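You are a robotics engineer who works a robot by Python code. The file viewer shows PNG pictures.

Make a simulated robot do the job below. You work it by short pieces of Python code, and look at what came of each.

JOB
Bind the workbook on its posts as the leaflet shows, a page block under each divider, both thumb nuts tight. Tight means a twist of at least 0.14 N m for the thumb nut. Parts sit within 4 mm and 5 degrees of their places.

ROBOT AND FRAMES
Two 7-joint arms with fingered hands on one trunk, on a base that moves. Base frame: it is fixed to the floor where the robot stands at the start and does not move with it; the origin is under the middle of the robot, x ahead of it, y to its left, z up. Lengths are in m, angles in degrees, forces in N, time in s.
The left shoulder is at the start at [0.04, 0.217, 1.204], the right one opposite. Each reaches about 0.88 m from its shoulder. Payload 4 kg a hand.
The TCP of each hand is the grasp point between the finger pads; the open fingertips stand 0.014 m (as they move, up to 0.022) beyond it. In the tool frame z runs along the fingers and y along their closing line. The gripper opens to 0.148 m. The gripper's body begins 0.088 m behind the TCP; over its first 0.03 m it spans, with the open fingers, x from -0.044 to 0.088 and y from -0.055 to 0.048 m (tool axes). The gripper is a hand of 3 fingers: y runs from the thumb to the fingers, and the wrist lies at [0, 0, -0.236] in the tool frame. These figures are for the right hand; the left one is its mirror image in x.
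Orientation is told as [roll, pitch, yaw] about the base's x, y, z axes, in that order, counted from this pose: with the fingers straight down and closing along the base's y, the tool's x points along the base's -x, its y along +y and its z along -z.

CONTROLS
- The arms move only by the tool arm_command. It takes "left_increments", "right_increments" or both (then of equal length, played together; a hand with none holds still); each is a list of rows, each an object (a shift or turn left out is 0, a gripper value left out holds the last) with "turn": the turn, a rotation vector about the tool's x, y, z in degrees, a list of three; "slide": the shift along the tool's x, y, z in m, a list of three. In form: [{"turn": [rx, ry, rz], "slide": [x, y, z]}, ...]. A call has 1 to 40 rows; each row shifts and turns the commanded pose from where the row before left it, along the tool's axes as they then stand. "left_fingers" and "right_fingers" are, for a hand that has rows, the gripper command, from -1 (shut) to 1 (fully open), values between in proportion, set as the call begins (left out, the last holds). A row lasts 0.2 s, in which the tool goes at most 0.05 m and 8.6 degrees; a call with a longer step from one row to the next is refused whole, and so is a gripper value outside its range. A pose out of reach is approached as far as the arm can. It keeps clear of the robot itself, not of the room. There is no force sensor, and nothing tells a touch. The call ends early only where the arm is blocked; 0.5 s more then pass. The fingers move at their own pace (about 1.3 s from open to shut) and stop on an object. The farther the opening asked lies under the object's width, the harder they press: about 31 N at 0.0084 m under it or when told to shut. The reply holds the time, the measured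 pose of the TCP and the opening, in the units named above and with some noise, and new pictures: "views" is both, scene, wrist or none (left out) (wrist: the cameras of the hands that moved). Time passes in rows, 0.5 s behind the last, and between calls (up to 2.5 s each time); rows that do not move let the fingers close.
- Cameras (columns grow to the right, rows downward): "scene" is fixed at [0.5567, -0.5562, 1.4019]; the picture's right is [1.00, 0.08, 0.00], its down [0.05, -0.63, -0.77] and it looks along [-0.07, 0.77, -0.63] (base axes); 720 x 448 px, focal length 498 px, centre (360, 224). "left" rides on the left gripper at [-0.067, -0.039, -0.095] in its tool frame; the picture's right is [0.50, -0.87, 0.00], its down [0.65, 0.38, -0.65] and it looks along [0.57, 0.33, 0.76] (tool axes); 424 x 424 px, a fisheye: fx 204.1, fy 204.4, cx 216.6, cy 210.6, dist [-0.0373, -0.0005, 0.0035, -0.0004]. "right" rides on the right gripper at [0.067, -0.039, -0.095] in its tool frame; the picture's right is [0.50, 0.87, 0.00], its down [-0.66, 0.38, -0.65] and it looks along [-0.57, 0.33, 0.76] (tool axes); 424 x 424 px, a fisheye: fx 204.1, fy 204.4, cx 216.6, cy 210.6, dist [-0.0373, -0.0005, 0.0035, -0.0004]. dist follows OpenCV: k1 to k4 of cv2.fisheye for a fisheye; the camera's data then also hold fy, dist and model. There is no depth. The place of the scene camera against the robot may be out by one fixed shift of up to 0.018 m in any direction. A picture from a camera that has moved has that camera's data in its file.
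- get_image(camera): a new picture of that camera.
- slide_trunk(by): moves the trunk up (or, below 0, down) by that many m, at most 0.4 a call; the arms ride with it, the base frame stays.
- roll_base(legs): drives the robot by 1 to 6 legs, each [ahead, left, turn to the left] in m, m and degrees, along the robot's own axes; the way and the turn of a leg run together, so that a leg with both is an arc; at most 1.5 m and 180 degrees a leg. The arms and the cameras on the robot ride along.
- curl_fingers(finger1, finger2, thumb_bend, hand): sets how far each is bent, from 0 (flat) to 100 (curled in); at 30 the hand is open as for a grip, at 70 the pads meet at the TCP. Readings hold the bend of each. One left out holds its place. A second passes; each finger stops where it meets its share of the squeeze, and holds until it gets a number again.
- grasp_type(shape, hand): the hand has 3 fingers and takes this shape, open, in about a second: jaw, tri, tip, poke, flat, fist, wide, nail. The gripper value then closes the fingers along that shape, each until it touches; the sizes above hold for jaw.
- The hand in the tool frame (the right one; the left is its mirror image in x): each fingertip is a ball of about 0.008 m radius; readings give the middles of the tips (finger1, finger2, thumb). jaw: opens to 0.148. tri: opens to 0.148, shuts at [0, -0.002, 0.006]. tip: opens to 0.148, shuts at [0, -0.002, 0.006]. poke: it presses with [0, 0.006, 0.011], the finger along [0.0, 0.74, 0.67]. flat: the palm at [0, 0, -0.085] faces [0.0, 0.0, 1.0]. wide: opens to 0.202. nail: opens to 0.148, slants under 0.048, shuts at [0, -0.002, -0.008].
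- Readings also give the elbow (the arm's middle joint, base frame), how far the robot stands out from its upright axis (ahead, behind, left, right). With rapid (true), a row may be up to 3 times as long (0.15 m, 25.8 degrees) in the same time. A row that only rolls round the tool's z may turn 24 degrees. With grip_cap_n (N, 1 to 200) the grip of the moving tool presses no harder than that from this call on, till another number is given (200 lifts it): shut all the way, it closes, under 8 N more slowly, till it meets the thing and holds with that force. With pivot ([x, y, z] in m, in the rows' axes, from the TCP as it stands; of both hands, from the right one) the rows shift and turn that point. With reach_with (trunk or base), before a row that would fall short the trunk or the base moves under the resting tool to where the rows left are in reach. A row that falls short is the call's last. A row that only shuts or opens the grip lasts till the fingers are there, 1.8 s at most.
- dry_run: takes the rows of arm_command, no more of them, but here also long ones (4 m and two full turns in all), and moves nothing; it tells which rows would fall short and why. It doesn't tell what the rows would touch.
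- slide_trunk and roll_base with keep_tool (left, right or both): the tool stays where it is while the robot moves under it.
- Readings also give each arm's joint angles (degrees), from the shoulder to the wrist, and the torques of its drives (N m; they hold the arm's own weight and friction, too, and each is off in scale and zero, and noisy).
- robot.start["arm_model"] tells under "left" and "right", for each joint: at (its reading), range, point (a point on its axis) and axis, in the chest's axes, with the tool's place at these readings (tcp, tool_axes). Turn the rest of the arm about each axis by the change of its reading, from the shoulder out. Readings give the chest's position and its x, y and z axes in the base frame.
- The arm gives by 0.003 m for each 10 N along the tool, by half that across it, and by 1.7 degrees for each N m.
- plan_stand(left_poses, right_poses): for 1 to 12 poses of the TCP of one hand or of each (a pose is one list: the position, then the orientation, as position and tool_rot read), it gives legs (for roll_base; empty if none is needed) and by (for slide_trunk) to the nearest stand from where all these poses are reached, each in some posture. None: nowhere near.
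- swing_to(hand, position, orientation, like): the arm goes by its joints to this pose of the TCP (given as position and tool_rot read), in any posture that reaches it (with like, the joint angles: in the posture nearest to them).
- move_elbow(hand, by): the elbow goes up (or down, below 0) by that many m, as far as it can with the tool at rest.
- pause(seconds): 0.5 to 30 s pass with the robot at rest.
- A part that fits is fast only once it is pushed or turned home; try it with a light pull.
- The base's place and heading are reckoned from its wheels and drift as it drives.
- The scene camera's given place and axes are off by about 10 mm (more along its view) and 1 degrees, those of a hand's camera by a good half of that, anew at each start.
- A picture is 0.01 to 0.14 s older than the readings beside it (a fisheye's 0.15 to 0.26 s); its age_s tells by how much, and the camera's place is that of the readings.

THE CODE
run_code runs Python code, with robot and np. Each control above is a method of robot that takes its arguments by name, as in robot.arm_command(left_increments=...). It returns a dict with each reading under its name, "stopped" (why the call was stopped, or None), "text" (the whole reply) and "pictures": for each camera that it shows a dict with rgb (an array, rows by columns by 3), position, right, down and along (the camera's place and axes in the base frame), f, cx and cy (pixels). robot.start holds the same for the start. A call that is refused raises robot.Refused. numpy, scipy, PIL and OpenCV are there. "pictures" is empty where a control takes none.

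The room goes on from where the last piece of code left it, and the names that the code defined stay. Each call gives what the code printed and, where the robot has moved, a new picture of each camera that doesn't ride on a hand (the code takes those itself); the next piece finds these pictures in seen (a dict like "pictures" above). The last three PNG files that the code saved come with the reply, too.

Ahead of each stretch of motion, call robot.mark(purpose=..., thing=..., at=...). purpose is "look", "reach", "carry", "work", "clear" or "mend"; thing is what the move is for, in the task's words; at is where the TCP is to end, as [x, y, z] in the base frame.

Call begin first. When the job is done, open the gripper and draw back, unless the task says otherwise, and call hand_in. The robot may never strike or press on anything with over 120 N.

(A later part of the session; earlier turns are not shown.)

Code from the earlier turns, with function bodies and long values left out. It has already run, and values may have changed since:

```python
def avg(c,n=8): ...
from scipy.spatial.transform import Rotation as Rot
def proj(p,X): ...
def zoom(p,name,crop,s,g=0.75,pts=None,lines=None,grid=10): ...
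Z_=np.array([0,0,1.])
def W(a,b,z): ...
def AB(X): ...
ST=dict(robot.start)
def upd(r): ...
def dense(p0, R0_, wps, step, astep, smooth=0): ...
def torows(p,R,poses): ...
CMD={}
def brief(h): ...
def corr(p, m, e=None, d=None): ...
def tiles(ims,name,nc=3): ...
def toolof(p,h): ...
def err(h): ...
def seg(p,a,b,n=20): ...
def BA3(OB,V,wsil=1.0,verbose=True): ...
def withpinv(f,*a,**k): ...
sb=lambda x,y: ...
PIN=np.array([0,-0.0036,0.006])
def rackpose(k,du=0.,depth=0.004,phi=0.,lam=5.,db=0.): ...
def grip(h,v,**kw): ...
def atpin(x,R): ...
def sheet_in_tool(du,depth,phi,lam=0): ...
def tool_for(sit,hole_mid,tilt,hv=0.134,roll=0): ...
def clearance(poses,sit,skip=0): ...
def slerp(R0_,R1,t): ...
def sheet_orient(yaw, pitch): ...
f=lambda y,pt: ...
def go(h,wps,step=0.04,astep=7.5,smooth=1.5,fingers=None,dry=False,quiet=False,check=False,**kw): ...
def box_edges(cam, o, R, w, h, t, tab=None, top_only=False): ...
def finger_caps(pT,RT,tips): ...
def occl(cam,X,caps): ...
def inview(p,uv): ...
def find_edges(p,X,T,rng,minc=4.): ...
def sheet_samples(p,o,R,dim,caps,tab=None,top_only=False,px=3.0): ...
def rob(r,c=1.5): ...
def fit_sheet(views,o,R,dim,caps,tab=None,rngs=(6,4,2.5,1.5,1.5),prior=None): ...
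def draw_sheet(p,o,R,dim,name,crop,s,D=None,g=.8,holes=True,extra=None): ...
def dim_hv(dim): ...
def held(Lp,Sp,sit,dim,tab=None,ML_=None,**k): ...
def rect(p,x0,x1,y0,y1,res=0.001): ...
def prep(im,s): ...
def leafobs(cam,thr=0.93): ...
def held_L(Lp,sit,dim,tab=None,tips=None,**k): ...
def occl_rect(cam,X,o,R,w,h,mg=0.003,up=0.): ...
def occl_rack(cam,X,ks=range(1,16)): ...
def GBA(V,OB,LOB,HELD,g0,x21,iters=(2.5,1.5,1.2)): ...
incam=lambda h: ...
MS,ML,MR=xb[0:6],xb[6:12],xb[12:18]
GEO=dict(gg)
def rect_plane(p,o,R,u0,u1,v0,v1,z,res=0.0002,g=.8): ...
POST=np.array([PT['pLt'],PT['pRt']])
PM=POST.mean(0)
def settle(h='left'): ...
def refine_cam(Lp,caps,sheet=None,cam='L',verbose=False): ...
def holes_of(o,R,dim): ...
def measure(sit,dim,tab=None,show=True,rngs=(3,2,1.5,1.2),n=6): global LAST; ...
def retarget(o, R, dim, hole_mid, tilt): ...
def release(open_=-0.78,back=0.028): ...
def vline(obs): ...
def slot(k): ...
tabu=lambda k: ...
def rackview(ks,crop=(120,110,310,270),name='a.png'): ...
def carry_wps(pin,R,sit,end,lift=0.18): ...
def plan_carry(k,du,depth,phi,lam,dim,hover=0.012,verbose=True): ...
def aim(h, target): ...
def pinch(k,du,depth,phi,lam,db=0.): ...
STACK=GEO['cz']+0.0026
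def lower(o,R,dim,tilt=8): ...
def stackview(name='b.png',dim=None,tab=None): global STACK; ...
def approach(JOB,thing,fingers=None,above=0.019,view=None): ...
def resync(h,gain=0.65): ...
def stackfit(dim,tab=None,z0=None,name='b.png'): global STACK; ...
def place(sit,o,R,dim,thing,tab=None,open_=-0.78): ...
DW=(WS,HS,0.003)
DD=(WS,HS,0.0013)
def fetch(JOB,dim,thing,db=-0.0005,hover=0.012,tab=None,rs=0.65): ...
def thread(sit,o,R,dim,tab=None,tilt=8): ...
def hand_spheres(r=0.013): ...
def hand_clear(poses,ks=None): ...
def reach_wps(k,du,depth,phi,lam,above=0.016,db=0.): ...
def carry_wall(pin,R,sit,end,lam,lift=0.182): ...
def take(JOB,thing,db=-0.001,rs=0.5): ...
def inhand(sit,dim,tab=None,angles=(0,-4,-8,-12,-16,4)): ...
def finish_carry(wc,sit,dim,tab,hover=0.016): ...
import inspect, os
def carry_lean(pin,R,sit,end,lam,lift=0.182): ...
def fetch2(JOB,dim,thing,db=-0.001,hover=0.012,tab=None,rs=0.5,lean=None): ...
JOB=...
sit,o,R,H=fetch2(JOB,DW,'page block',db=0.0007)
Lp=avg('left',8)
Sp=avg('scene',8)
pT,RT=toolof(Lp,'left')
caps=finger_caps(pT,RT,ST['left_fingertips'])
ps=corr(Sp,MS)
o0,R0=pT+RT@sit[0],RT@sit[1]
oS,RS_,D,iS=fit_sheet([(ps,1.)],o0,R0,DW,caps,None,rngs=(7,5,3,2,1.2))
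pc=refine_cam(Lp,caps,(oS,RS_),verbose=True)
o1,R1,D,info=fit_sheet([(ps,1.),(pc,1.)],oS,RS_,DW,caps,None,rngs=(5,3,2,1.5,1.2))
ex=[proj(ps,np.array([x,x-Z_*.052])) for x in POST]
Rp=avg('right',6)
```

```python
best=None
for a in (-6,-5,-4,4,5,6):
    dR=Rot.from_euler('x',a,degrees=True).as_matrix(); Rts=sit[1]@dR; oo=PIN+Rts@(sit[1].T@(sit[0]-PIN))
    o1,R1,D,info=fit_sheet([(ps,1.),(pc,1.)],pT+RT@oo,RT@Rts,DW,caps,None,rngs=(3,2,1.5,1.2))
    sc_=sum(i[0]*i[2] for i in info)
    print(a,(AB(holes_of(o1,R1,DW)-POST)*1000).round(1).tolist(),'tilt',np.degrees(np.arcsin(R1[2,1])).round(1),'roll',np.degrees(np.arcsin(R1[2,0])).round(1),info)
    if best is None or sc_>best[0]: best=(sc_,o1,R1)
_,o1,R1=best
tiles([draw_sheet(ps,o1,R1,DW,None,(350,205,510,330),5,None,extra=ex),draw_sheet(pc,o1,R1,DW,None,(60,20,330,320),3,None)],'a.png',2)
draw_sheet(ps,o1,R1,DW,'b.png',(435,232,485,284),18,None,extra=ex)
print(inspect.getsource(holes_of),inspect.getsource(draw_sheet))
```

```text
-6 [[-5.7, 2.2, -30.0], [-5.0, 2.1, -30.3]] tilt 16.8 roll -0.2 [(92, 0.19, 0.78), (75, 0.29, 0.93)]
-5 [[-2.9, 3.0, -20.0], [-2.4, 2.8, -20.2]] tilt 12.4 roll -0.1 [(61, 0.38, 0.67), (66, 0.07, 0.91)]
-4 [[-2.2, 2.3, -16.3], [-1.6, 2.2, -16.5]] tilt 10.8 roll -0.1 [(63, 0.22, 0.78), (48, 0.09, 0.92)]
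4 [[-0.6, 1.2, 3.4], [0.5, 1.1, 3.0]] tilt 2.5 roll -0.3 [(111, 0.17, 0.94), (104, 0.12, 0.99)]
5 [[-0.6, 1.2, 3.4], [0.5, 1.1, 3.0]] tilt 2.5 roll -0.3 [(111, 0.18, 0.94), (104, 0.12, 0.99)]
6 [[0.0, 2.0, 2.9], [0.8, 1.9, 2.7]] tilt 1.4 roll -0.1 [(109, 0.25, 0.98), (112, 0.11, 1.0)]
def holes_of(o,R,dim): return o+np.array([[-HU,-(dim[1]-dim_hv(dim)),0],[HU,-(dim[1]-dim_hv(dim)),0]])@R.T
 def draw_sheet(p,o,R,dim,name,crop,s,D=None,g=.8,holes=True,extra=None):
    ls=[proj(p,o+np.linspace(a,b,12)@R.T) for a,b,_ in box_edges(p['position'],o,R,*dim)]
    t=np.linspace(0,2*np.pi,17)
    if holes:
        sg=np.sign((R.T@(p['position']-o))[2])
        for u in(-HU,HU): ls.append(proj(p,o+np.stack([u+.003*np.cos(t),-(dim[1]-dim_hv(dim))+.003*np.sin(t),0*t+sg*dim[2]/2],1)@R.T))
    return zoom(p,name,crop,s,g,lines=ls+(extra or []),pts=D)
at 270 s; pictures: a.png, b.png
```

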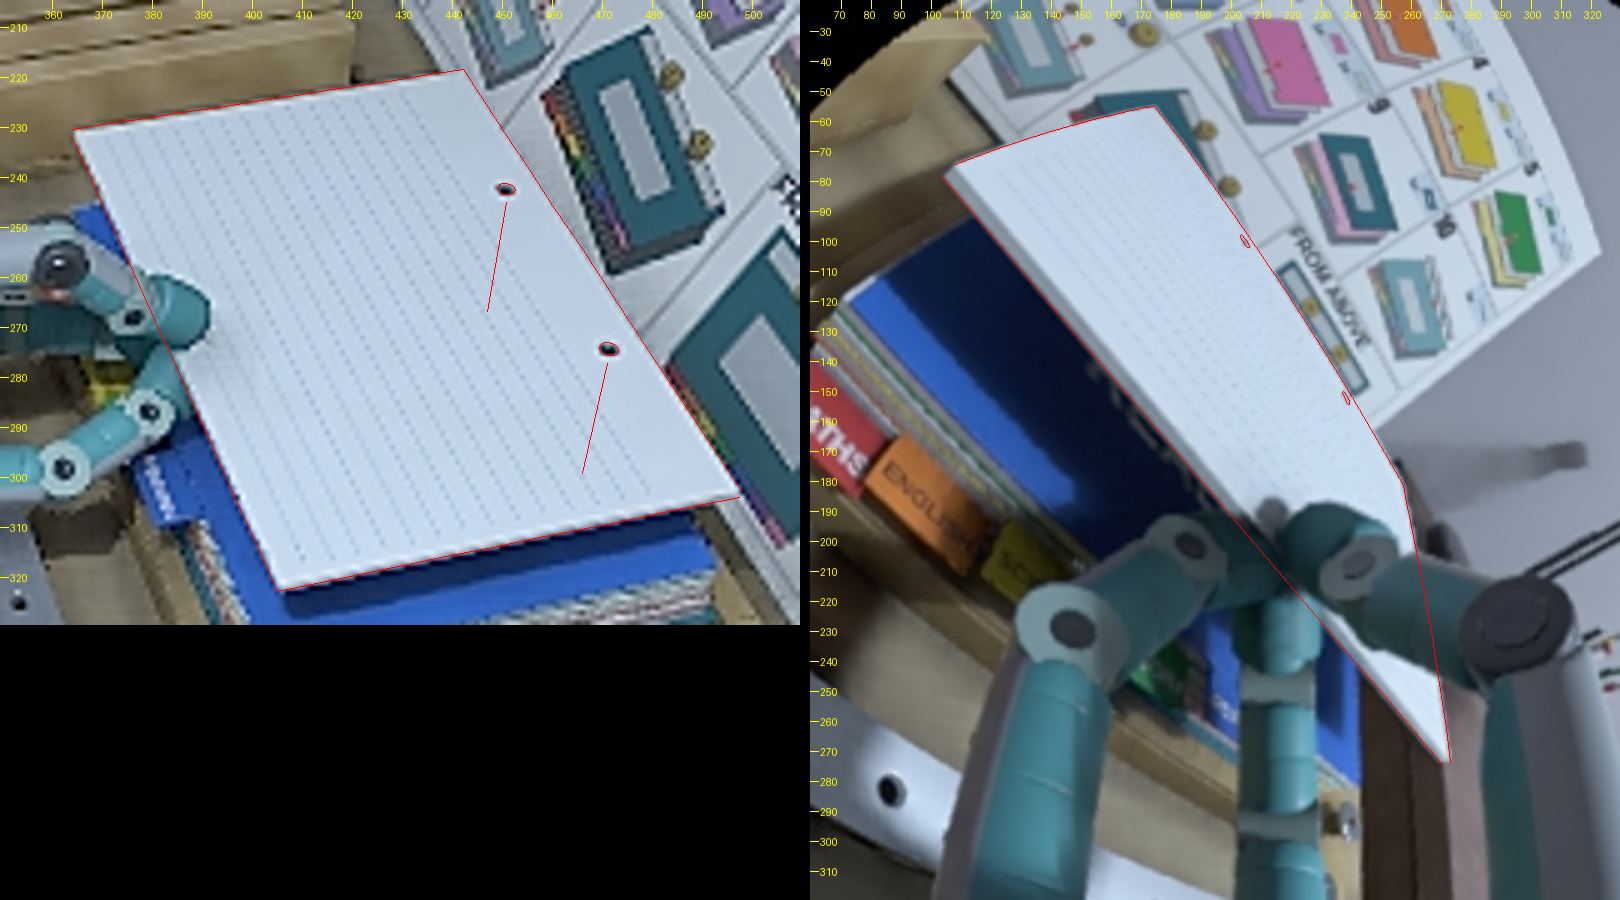

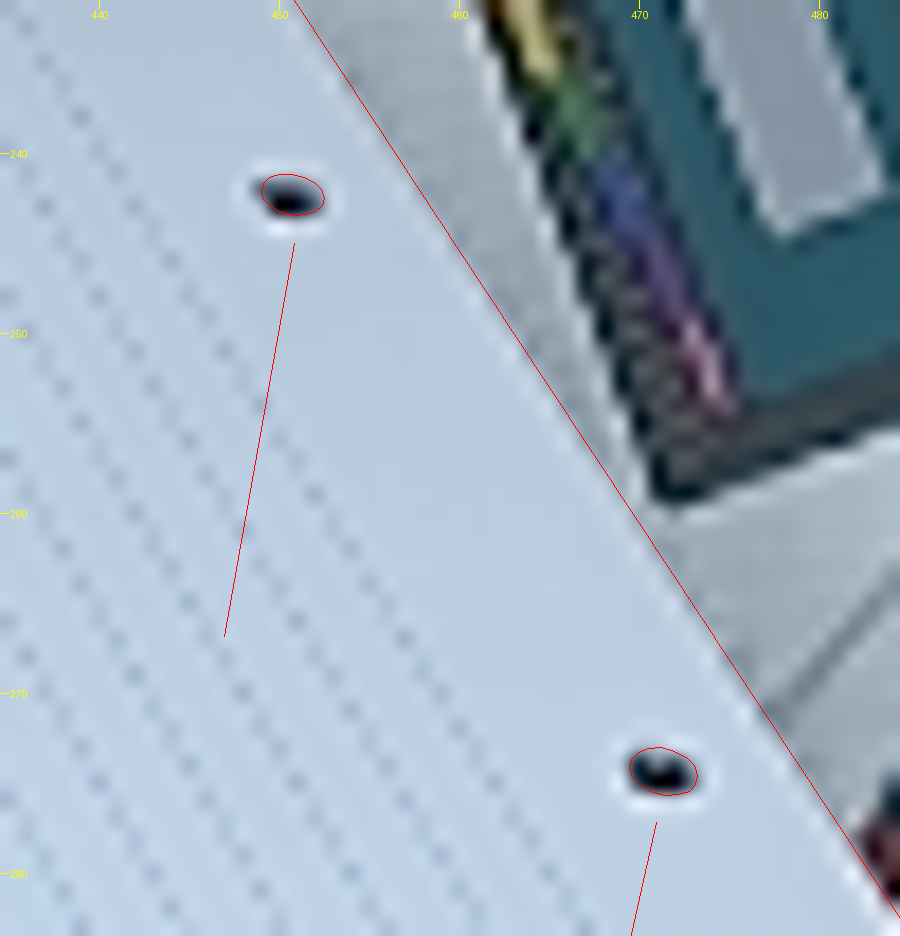

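```python
def measure(sit,dim,tab=None,show=True,rngs=(3,2,1.5,1.2),n=6,angles=(0,-1.2,1.2,2.5,-2.5,4.5,6.5)):
    settle(); Lp=avg('left',n); Sp=avg('scene',n); pT,RT=toolof(Lp,'left'); caps=finger_caps(pT,RT,ST['left_fingertips'])
    o,R=pT+RT@sit[0],RT@sit[1]
    pc=refine_cam(Lp,caps,(o,R),verbose=True); ps=corr(Sp,MS); cand=[]
    def score(o,R):
        s=0
        for p in(ps,pc):
            Xl,Tl=sheet_samples(p,o,R,dim,caps,tab); X=o+Xl@R.T; q,n_,ok,g=find_edges(p,X,Tl@R.T,1.2)
            r=((proj(p,X)-q)*n_).sum(1); s+=np.mean(ok*np.exp(-.5*(r/.45)**2))
        return s
    for a in angles:
        Rts=sit[1]@Rot.from_euler('x',a,degrees=True).as_matrix(); oo=PIN+Rts@(sit[1].T@(sit[0]-PIN))
        o1,R1,D,info=fit_sheet([(ps,1.),(pc,1.)],pT+RT@oo,RT@Rts,dim,caps,tab,rngs=rngs); cand.append((score(o1,R1),o1,R1,D,info))
    s0,o1,R1,D,info=max(cand,key=lambda c:c[0])
    for dv in([0,.0012,0],[0,-.0012,0],[0,0,.0015],[0,0,-.0015],[.0012,0,0],[-.0012,0,0]):
        o2,R2,D,info=fit_sheet([(ps,1.),(pc,1.)],o1+R1@dv,R1,dim,caps,tab,rngs=(2,1.5,1.2)); cand.append((score(o2,R2),o2,R2,D,info))
    cand.sort(key=lambda c:-c[0]); s0,o,R,D,info=cand[0]
    print('  candidates',[(round(c[0],2),(AB(holes_of(c[1],c[2],dim)-POST).mean(0)*1000).round(1).tolist()) for c in cand[:12:2]])
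    H=holes_of(o,R,dim); e=AB(H-POST)*1000; s=(RT.T@(o-pT),RT.T@R)
    print('  holes-tips mm',e.round(1).tolist(),'fit',info,'tilt',round(np.degrees(np.arcsin(R[2,1])),1),'in hand',(s[0]*1000).round(1))
    if show:
        ex=[proj(ps,np.array([x,x-Z_*.052])) for x in POST]
        tiles([draw_sheet(ps,o,R,dim,None,(350,205,510,330),5,None,extra=ex),draw_sheet(pc,o,R,dim,None,(60,20,330,320),3,None)],'a.png',2)
    global LAST; LAST=dict(L=Lp,S=Sp,pc=pc,ps=ps,o=o,R=R,pT=pT,RT=RT,D=D,dim=dim)
    return s,o,R,H
s_,o,R,H=measure(sit,DW,show=False)
p,Rc=CMD['left']; d=(POST-H).mean(0); d[2]=0.018
robot.mark(purpose='mend',thing='page block onto the posts',at=(p+d).tolist())
go('left',[(p+Z_*0.010,Rc),(p+d,Rc)],step=0.007,smooth=1)
sit,o,R,H=measure(sit,DW)
```

```text
  cam fix 6 14 [-0.5 -0.2  0.4] [-0.7 -2.6 -1.5]
  candidates [(np.float64(1.76), [0.4, 2.0, 2.8]), (np.float64(1.76), [0.4, 2.0, 2.8]), (np.float64(1.76), [0.4, 2.0, 2.8]), (np.float64(1.68), [-0.0, 1.2, 3.2]), (np.float64(1.68), [-0.0, 1.2, 3.2]), (np.float64(0.81), [-1.0, 3.5, -9.5])]
  holes-tips mm [[0.0, 2.0, 2.9], [0.8, 1.9, 2.7]] fit [(109, 0.25, 0.98), (112, 0.11, 1.0)] tilt 1.4 in hand [ 2.  -2.1  0.9]
t 271.1 left ab [ 0.5031 -0.2022  0.8556] gap 0.0021 q [24.7, 22.6, -80.0, 83.0, -42.6, -76.3, -47.6] elbow [0.15 0.03 1.  ] chest z 1.32 stopped None | err mm [-0.7 -1.   1.3] deg [0.11 0.14 0.2 ]
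  cam fix 6 12 [-0.8  0.3 -0.9] [1.1 5.5 0.1]
  candidates [(np.float64(1.67), [0.2, -0.7, 7.1]), (np.float64(1.64), [-0.2, -1.7, 7.5]), (np.float64(1.63), [-0.2, -1.6, 7.5]), (np.float64(1.63), [-0.2, -1.6, 7.5]), (np.float64(1.63), [-0.2, -1.6, 7.5]), (np.float64(1.19), [0.5, -5.3, 15.3])]
  holes-tips mm [[0.4, -0.6, 7.3], [0.0, -0.7, 7.0]] fit [(107, 0.22, 0.97), (105, 0.11, 0.96)] tilt 6.7 in hand [0.4 0.1 1.2]
at 271 s; pictures: scene, a.png
```

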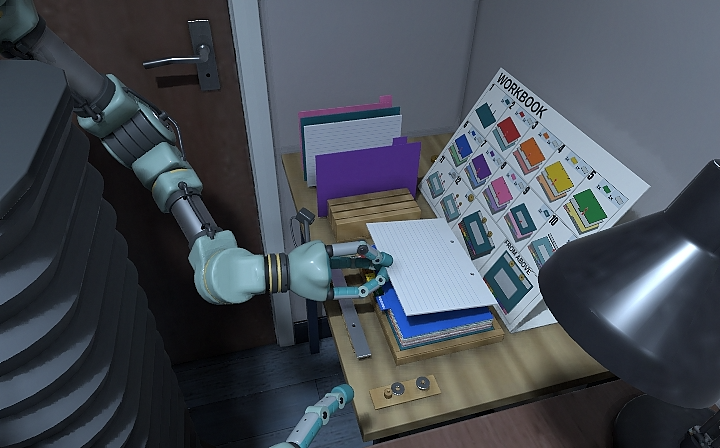

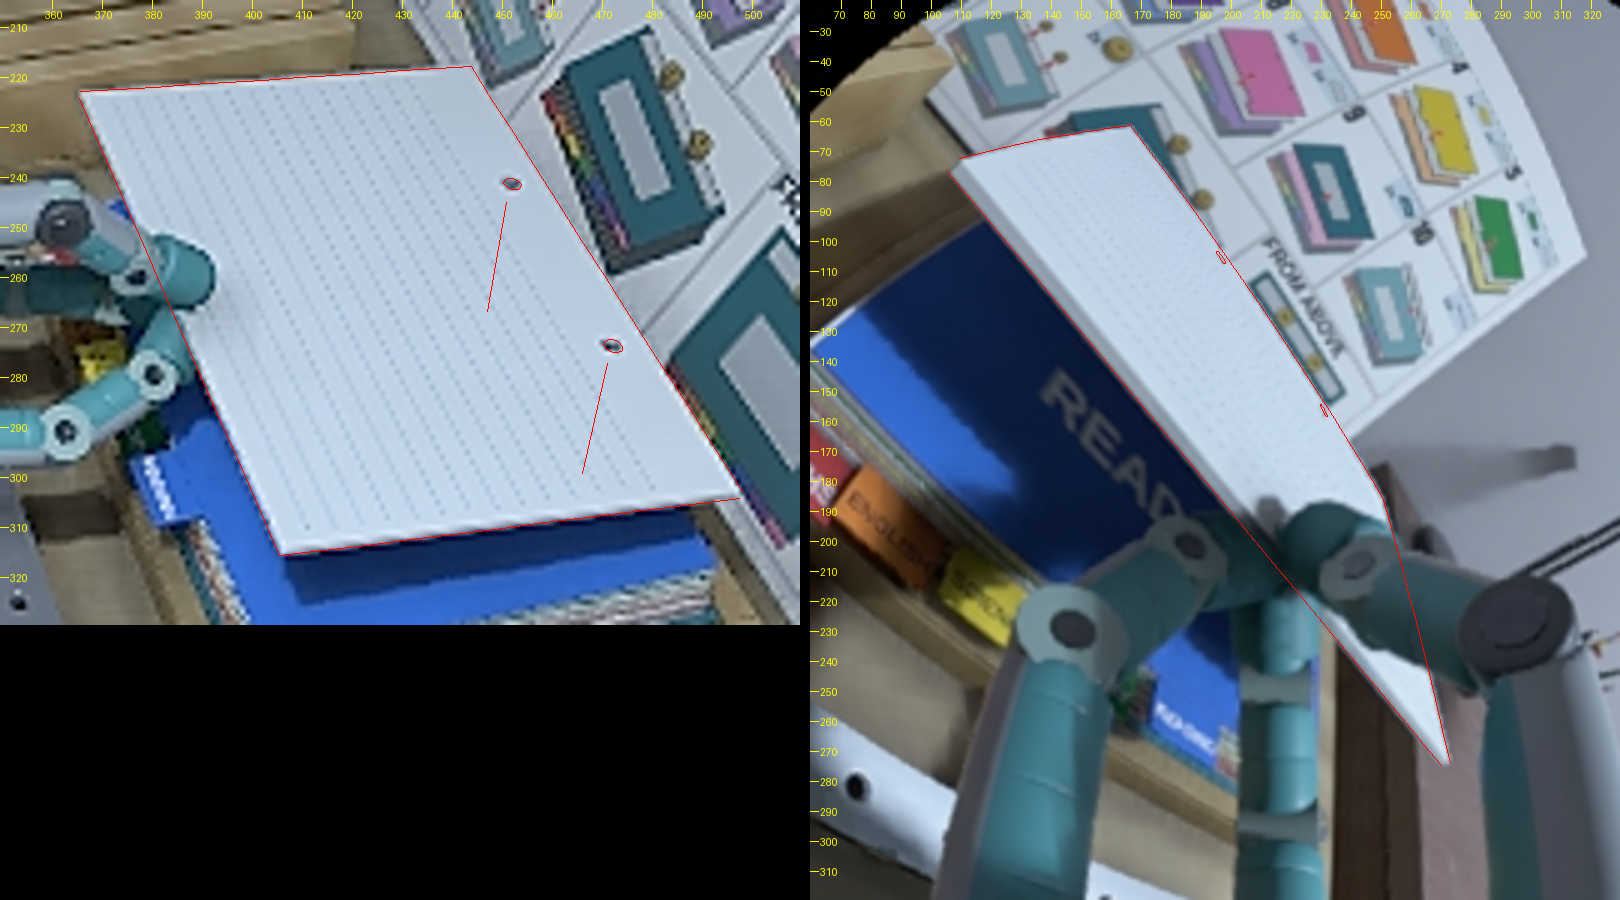

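```python
robot.mark(purpose='carry',thing='page block onto the posts',at=retarget(o,R,DW,PM-Z_*0.018,7)[0].tolist())
ok,sit,o,R=thread(sit,o,R,DW,None,tilt=7); print(ok)
if ok:
    lower(o,R,DW,tilt=7)
    robot.mark(purpose='clear',thing='page block',at=(CMD['left'][0]+W(-.04,0,.028)).tolist())
    release(-0.82); stackfit(DW,None,STACK+DW[2])
```

```text
cam fix 6 14 [-0.4  0.2  0.2] [0.3 0.  0.7]
  candidates [(np.float64(1.66), [-0.8, -0.6, -5.7]), (np.float64(1.66), [-0.8, -0.6, -5.7]), (np.float64(1.66), [-0.8, -0.6, -5.7]), (np.float64(1.66), [-0.8, -0.6, -5.7]), (np.float64(1.66), [-0.8, -0.6, -5.7]), (np.float64(1.59), [-1.0, -1.4, -5.4])]
  holes-tips mm [[-0.8, -0.5, -5.6], [-0.8, -0.6, -5.9]] fit [(107, 0.17, 0.91), (105, 0.11, 0.97)] tilt 6.0 in hand [ 0.8 -1.9  0.8]
  turn in grip [ 0.94 -0.29 -0.32]
False
at 273 s; pictures: scene, a.png
```

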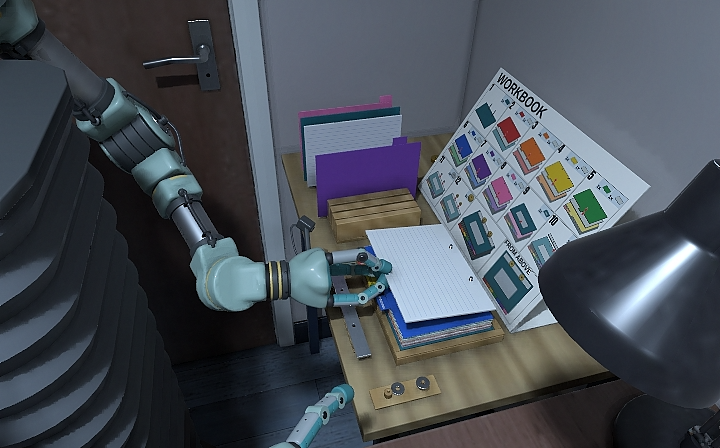

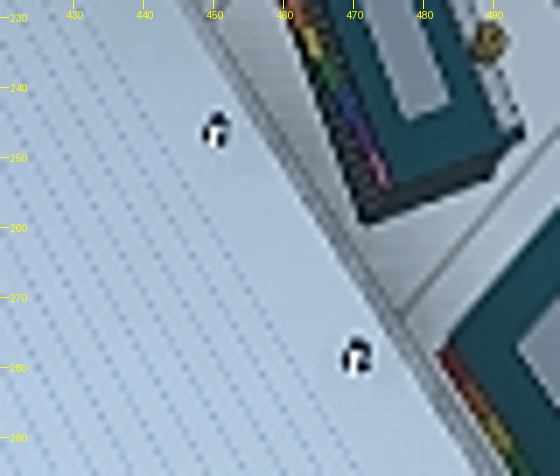

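```python
lower(o,R,DW,tilt=6.5)
robot.mark(purpose='clear',thing='page block',at=(CMD['left'][0]+W(-.04,0,.028)).tolist())
release(-0.82); stackfit(DW,None,STACK+DW[2])
assert STACK-GEO['cz']<0.0300
JOB=dict(k=4,du=0.0,depth=0.007,phi=0,lam=0)
L,S=approach(JOB,'purple divider',above=0.020,view=[4,9,10])
```

```text
t 274.1 left ab [ 0.5036 -0.2008  0.8263] gap 0.0021 q [24.0, 20.5, -80.5, 76.0, -45.9, -74.4, -42.3] elbow [0.15 0.02 1.  ] chest z 1.32 stopped None | err mm [-1.  -0.4  1.2] deg [-0.12  0.01 -0.02]
t 276.8 left ab [ 0.463  -0.2001  0.8511] gap 0.0139 q [19.9, 24.6, -79.2, 88.5, -43.9, -78.9, -48.3] elbow [0.13 0.05 1.  ] chest z 1.32 stopped None | err mm [-1.9 -1.6 -0.3] deg [-0.12  0.01 -0.02]
  top sheet: height over back cover mm 29.2 tilt/roll/turn deg [-0.06 -0.22 -0.52] holes [[-0.4, -0.3], [0.4, -0.4]]
clear rack/wall 0.039 0.007 0.228
t 281.3 left ab [0.5498 0.0474 0.9367] gap 0.0139 q [46.3, 9.1, 11.2, 66.4, 58.9, -148.9, -43.1] elbow [ 0.28 -0.01  1.09] chest z 1.3195 stopped None | err mm [-0.5 -1.8  0. ] deg [ 0.   -0.1   0.01]
settled err mm [-1.   0.2  0.1] deg [ 0.06 -0.16  0.19]
tips [[0.5364627280114318, 0.04237035408302714, 0.9302069948215278], [0.5614649985887143, 0.042351460518227586, 0.9305759243724744], [0.5492178865263859, 0.06486647987472627, 0.9313646889186208]]
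at 281 s; pictures: scene, b.png, a.png
```

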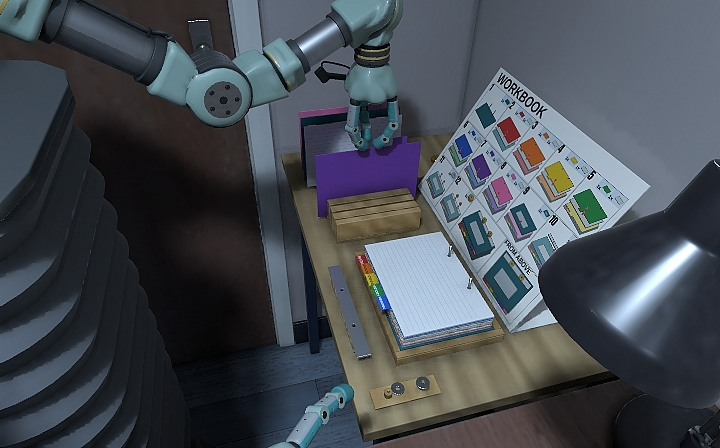

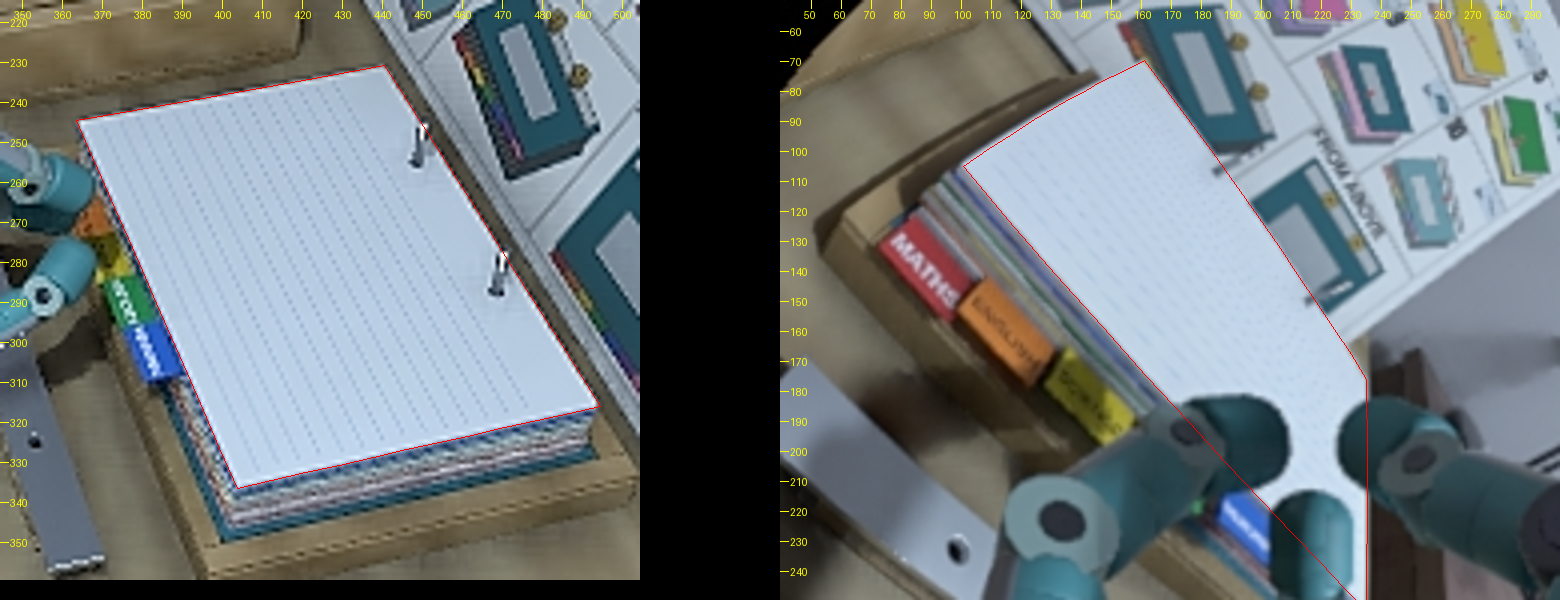

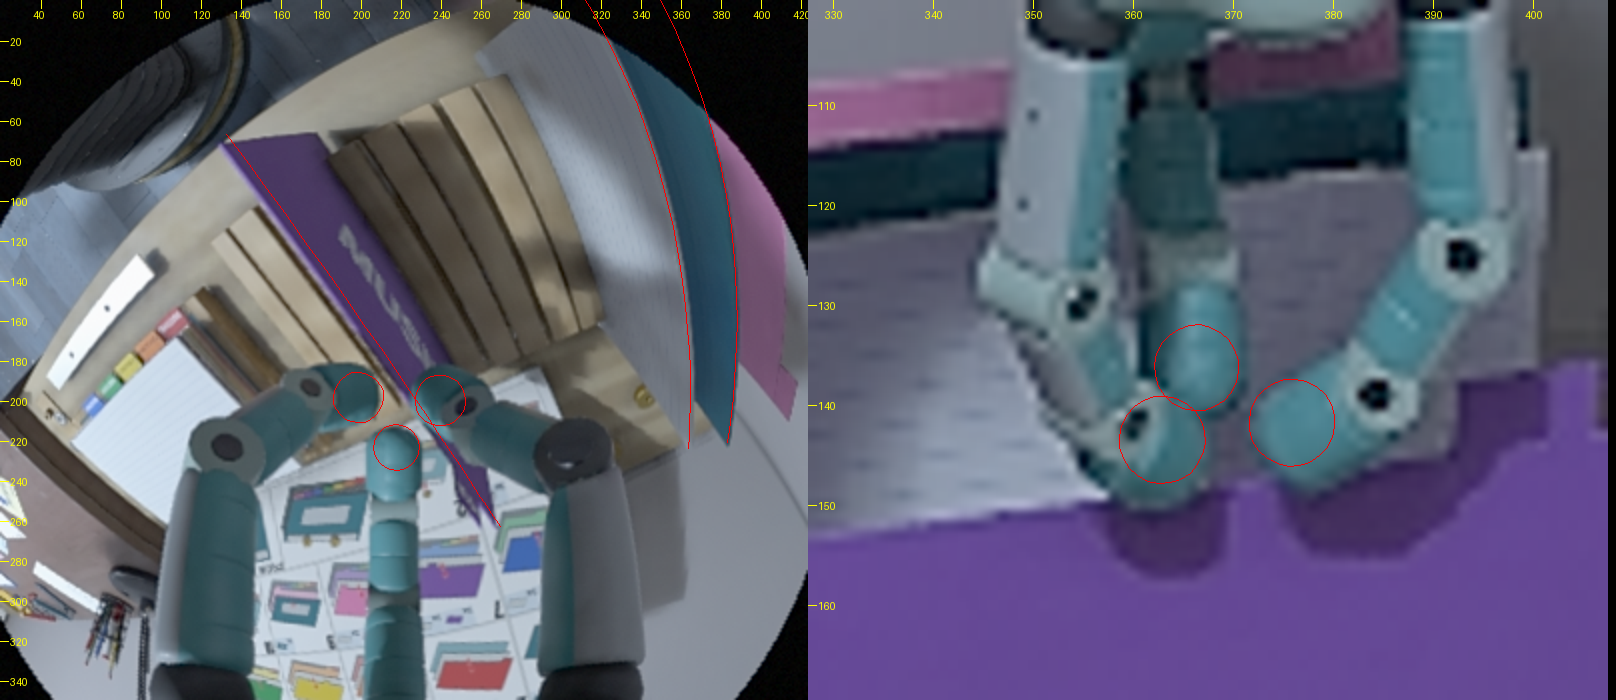

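```python
def pretest(JOB,dim,lean=None):
    g,sit,end,wc=plan_carry(**JOB,dim=dim,verbose=False)
    w=carry_lean(g[0]+g[1]@PIN,g[1],sit,end,lean) if lean is not None else wc
    w0=[g+(0.03,)]+w+[(end[0]-Z_*0.03,end[1],0.03),(end[0]+W(-.04,0,0),end[1],0.05)]
    p,R=CMD['left']; rows=torows(p,R,dense(p,R,w0,0.035,7,1.5)); r=robot.dry_run(left_increments=rows); print(len(rows),r['text'][:900])
pretest(JOB,DD)
```

```text
34 every row is in reach
left fingertips at the last pose, as now bent (base frame): [[0.506, -0.017, 0.854], [0.515, -0.04, 0.854], [0.514, -0.028, 0.876]]
at 281 s; pictures: scene
```

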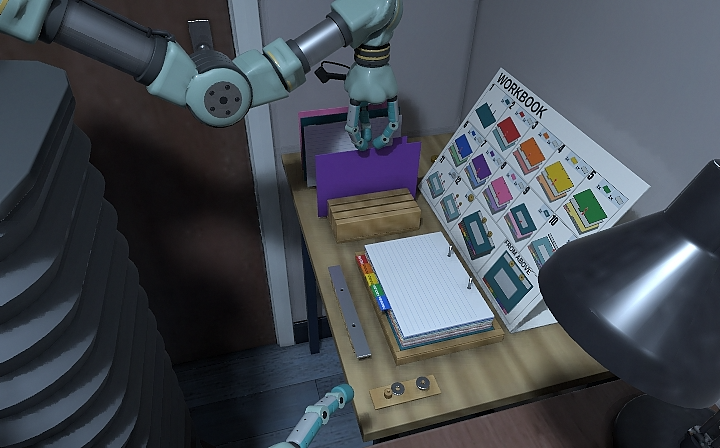

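```python
r=upd(robot.move_elbow(hand='left',by=0.08)); brief('left')
pretest(JOB,DD)
sit,o,R,H=fetch2(JOB,DD,'purple divider',db=-0.002,tab=tabu(4))
```

```text
t 283.5 left ab [0.5495 0.0478 0.9368] gap 0.0139 q [58.0, 37.4, -53.7, 66.5, 98.3, -113.6, -31.5] elbow [0.28 0.12 1.18] chest z 1.3197 stopped None | err mm [-0.8 -1.4  0.1] deg [ 0.   -0.2   0.01]
34 every row is in reach
left fingertips at the last pose, as now bent (base frame): [[0.506, -0.017, 0.854], [0.515, -0.04, 0.854], [0.514, -0.028, 0.876]]
t 285.1 left ab [0.5492 0.0469 0.9187] gap 0.0139 q [56.5, 36.3, -53.4, 64.4, 95.7, -110.8, -34.0] elbow [0.27 0.11 1.17] chest z 1.3196 stopped None | err mm [-1.1 -0.3  2. ] deg [ 0.   -0.2   0.01]
t 286.9 left ab [0.5484 0.0492 0.9175] gap 0.0006 q [56.5, 36.3, -53.4, 64.5, 95.6, -110.8, -33.9] elbow [0.27 0.12 1.16] chest z 1.3196 stopped None | err mm [-1.9  2.   0.8] deg [ 0.   -0.1   0.01]
   tips [[-0.0055, 0.0035, 0.0056], [0.0047, 0.0041, 0.0042], [-0.0001, -0.0069, 0.0057]] [71.0, 71.0, 70.0] tq [17.74, 4.32, 7.23, 3.54, -0.15, 0.01, 0.0]
31 every row is in reach
t 294.4 left ab [ 0.5053 -0.2032  0.8615] gap 0.0005 q [34.9, 22.3, -95.0, 85.8, -23.2, -91.9, -39.2] elbow [0.2  0.03 1.03] chest z 1.3196 stopped None | err mm [-1.1 -1.5  0.8] deg [ 0.1   0.   -0.12]
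  cam fix 6 16 [-0.5 -0.5 -0.3] [ 0.9  0.4 -2.5]
  candidates [(np.float64(1.68), [-0.2, -1.0, 10.2]), (np.float64(1.67), [-0.2, -1.0, 10.2]), (np.float64(1.67), [-0.2, -1.0, 10.2]), (np.float64(1.67), [-0.2, -1.0, 10.2]), (np.float64(1.67), [-0.2, -1.0, 10.2]), (np.float64(0.98), [-0.2, 1.5, 30.0])]
  holes-tips mm [[-0.8, -0.9, 9.7], [0.4, -1.0, 10.6]] fit [(98, 0.2, 1.0), (96, 0.15, 0.94)] tilt 8.8 in hand [ 3.3 -1.3 -0. ]
at 294 s; pictures: scene, a.png
```

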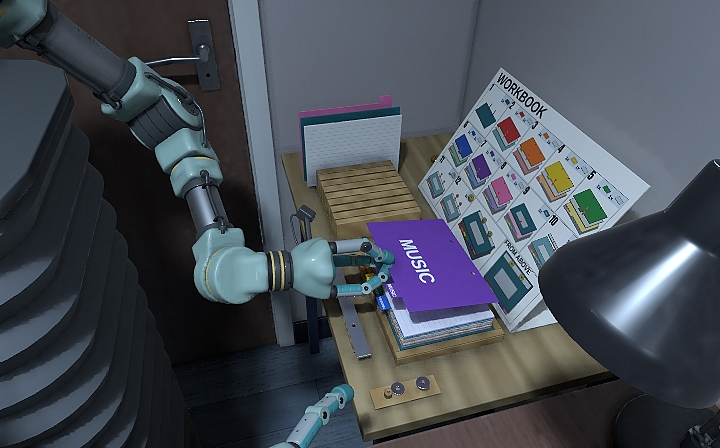

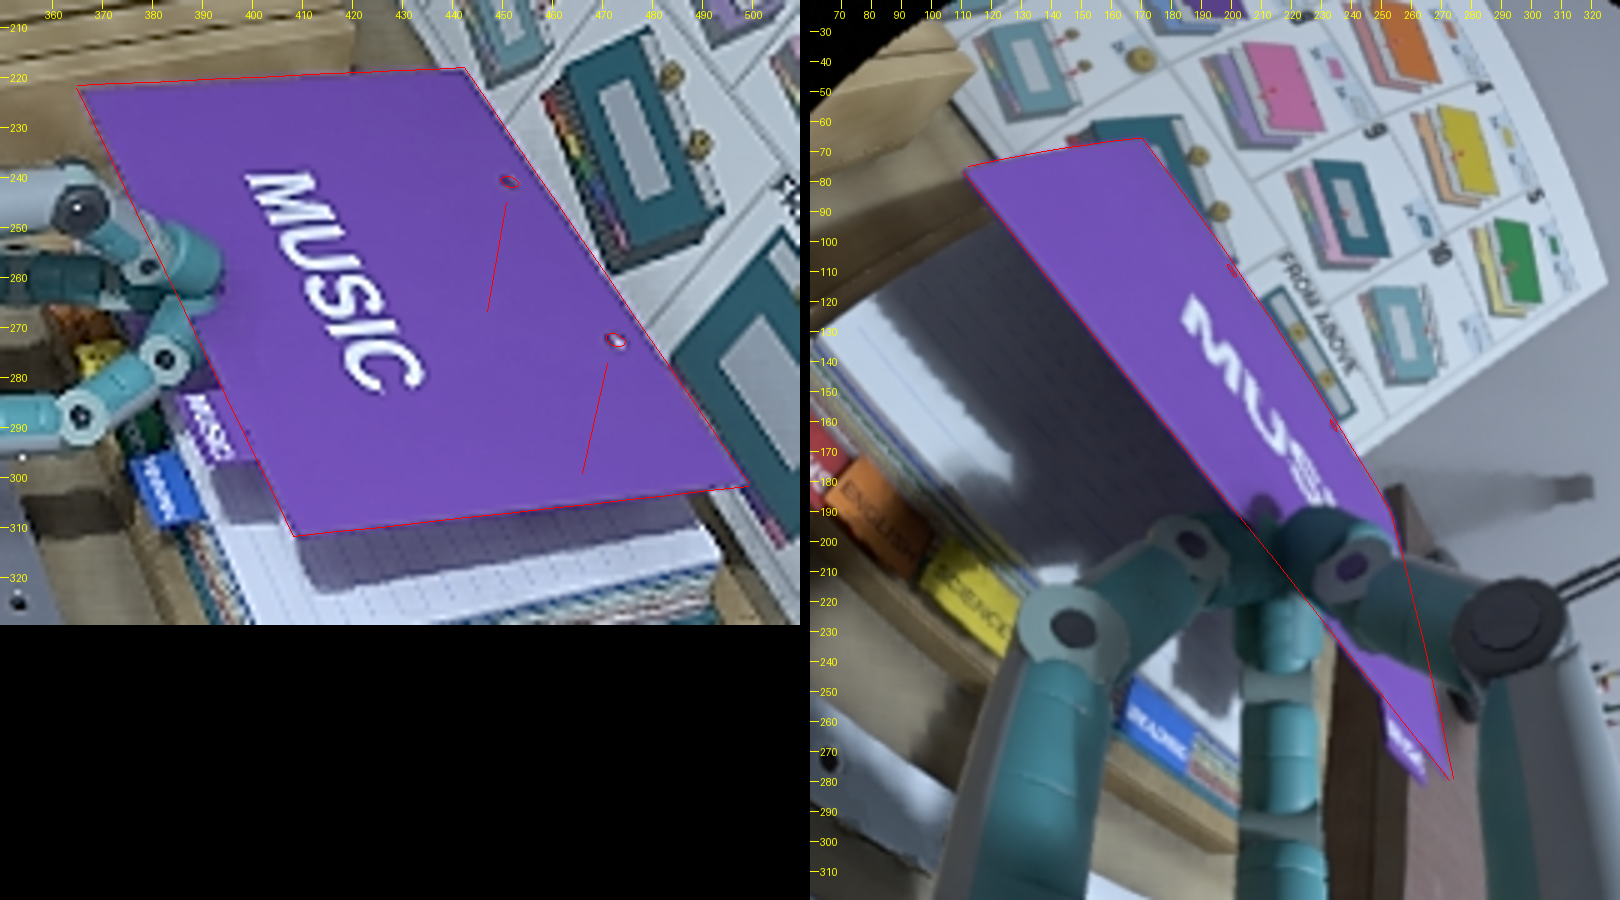

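```python
exec(inspect.getsource(thread).replace('dz.max()<-0.0065','dz.max()<-0.005'))
place(sit,o,R,DD,'purple divider',tabu(4),open_=-0.86)
print(np.array(ST['left_fingertips']).round(4)); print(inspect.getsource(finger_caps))
```

```text
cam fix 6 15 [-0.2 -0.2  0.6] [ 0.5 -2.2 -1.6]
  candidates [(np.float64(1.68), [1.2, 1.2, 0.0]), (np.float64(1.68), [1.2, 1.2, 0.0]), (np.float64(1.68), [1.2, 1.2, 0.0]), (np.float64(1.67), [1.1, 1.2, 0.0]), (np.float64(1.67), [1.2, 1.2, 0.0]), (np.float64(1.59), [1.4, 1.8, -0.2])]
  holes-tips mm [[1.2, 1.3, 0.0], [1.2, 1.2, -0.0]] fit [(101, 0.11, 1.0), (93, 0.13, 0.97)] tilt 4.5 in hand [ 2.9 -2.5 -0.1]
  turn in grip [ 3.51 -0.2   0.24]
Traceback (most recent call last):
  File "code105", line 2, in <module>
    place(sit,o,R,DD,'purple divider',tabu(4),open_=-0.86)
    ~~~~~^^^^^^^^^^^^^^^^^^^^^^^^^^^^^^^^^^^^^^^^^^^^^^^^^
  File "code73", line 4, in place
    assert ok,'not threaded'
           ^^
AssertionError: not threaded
at 296 s; pictures: scene, a.png
```

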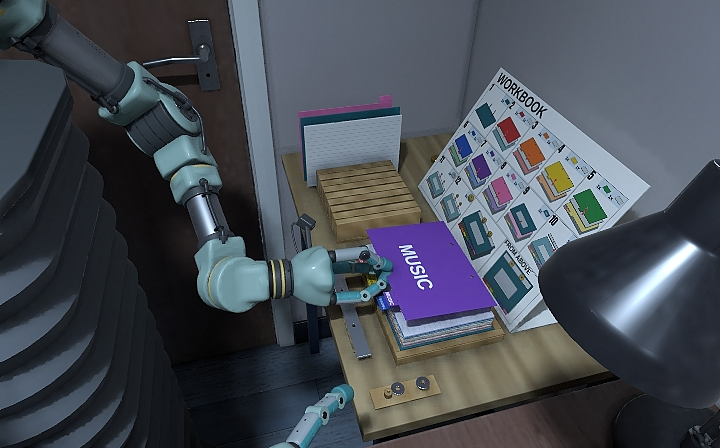

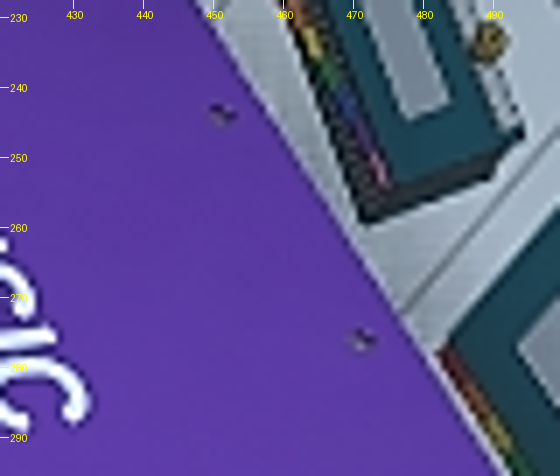

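```python
def nudge(sit,o,R,dim,tab,thing,bias=W(-0.0003,-0.0004,0)):
    H=holes_of(o,R,dim); d=(POST-H).mean(0)+bias; d[2]=0.001; p,Rc=CMD['left']
    robot.mark(purpose='mend',thing=thing+' onto the posts',at=(p+d).tolist())
    go('left',[(p+d,Rc)],step=0.0012,smooth=0.5,quiet=True)
    s_,o,R,H=measure(sit,dim,tab,show=False); zoom(LAST['ps'],'a.png',(420,228,500,296),7,1.0)
    return s_,o,R,H
s_,o,R,H=nudge(sit,LAST['o'],LAST['R'],DD,tabu(4),'purple divider')
```

```text
cam fix 6 16 [-0.3 -0.3  0.2] [ 0.4 -0.4 -2.6]
  candidates [(np.float64(1.65), [-0.7, -0.3, -7.3]), (np.float64(1.64), [-0.7, -0.4, -7.2]), (np.float64(1.64), [-0.7, -0.3, -7.3]), (np.float64(1.64), [-0.7, -0.3, -7.3]), (np.float64(1.64), [-0.7, -0.3, -7.3]), (np.float64(1.52), [-0.7, 0.0, -7.3])]
  holes-tips mm [[-0.6, -0.3, -7.4], [-0.7, -0.4, -7.1]] fit [(100, 0.14, 1.0), (97, 0.16, 0.87)] tilt 7.3 in hand [ 2.5 -1.9 -0.3]
at 297 s; pictures: scene, a.png
```

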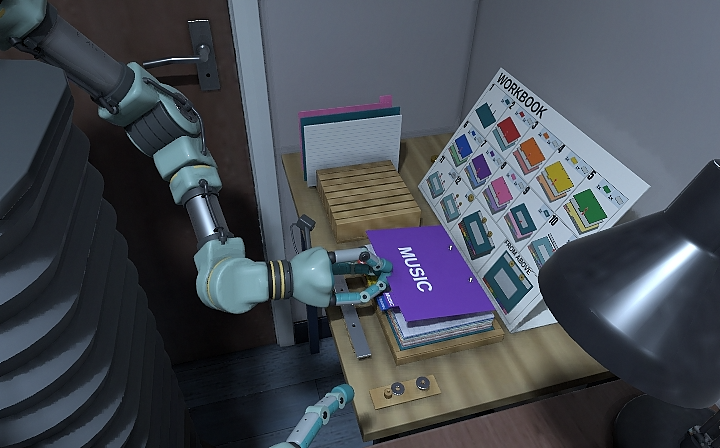

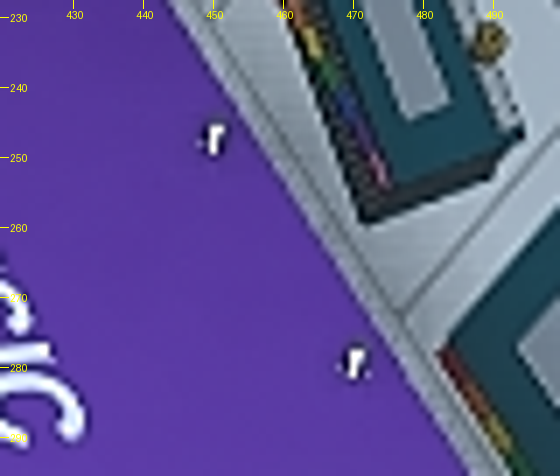

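```python
robot.mark(purpose='carry',thing='purple divider onto the posts',at=(CMD['left'][0]-Z_*0.008).tolist())
lower(o,R,DD,tilt=7.5)
robot.mark(purpose='clear',thing='purple divider',at=(CMD['left'][0]+W(-.04,0,.028)).tolist())
release(-0.83); stackfit(DD,tabu(4),STACK+DD[2])
assert STACK-GEO['cz']<0.0320
JOB=dict(k=9,du=0.0,depth=0.008,phi=0,lam=24)
L,S=approach(JOB,'page block',above=0.027,view=[9,10,12])
```

```text
t 298.3 left ab [ 0.5059 -0.2     0.8335] gap 0.0005 q [33.6, 20.3, -96.3, 78.1, -27.3, -89.2, -35.0] elbow [0.2  0.02 1.02] chest z 1.3196 stopped None | err mm [0.3 0.3 1.6] deg [-0.23  0.05  0.21]
t 301.0 left ab [ 0.4655 -0.1991  0.8607] gap 0.0127 q [31.4, 24.3, -96.0, 91.0, -25.0, -96.9, -38.9] elbow [0.18 0.04 1.02] chest z 1.3194 stopped None | err mm [-0.5  1.2  1.6] deg [-0.23  0.05  0.21]
  top sheet: height over back cover mm 30.0 tilt/roll/turn deg [ 0.31 -0.13  0.07] holes [[-0.4, 0.5], [-0.5, 0.4]]
clear rack/wall 0.042 0.009 0.151
t 306.0 left ab [0.5492 0.1585 0.9409] gap 0.0127 q [57.1, 37.5, -53.8, 63.4, 79.1, -120.8, -31.9] elbow [0.27 0.12 1.17] chest z 1.3205 stopped None | err mm [ 0.3 -0.4  0.2] deg [ 0.1  -0.1   0.01]
settled err mm [-1.4 -0.3  0.7] deg [ 0.05 -0.1   0.03]
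tips [[0.5365593347292084, 0.15492943597348457, 0.9335657906095374], [0.5601711903782881, 0.15417989654665346, 0.933252001739998], [0.5473055376479052, 0.17404994580556465, 0.9418395579854985]]
at 306 s; pictures: scene, b.png, a.png
```

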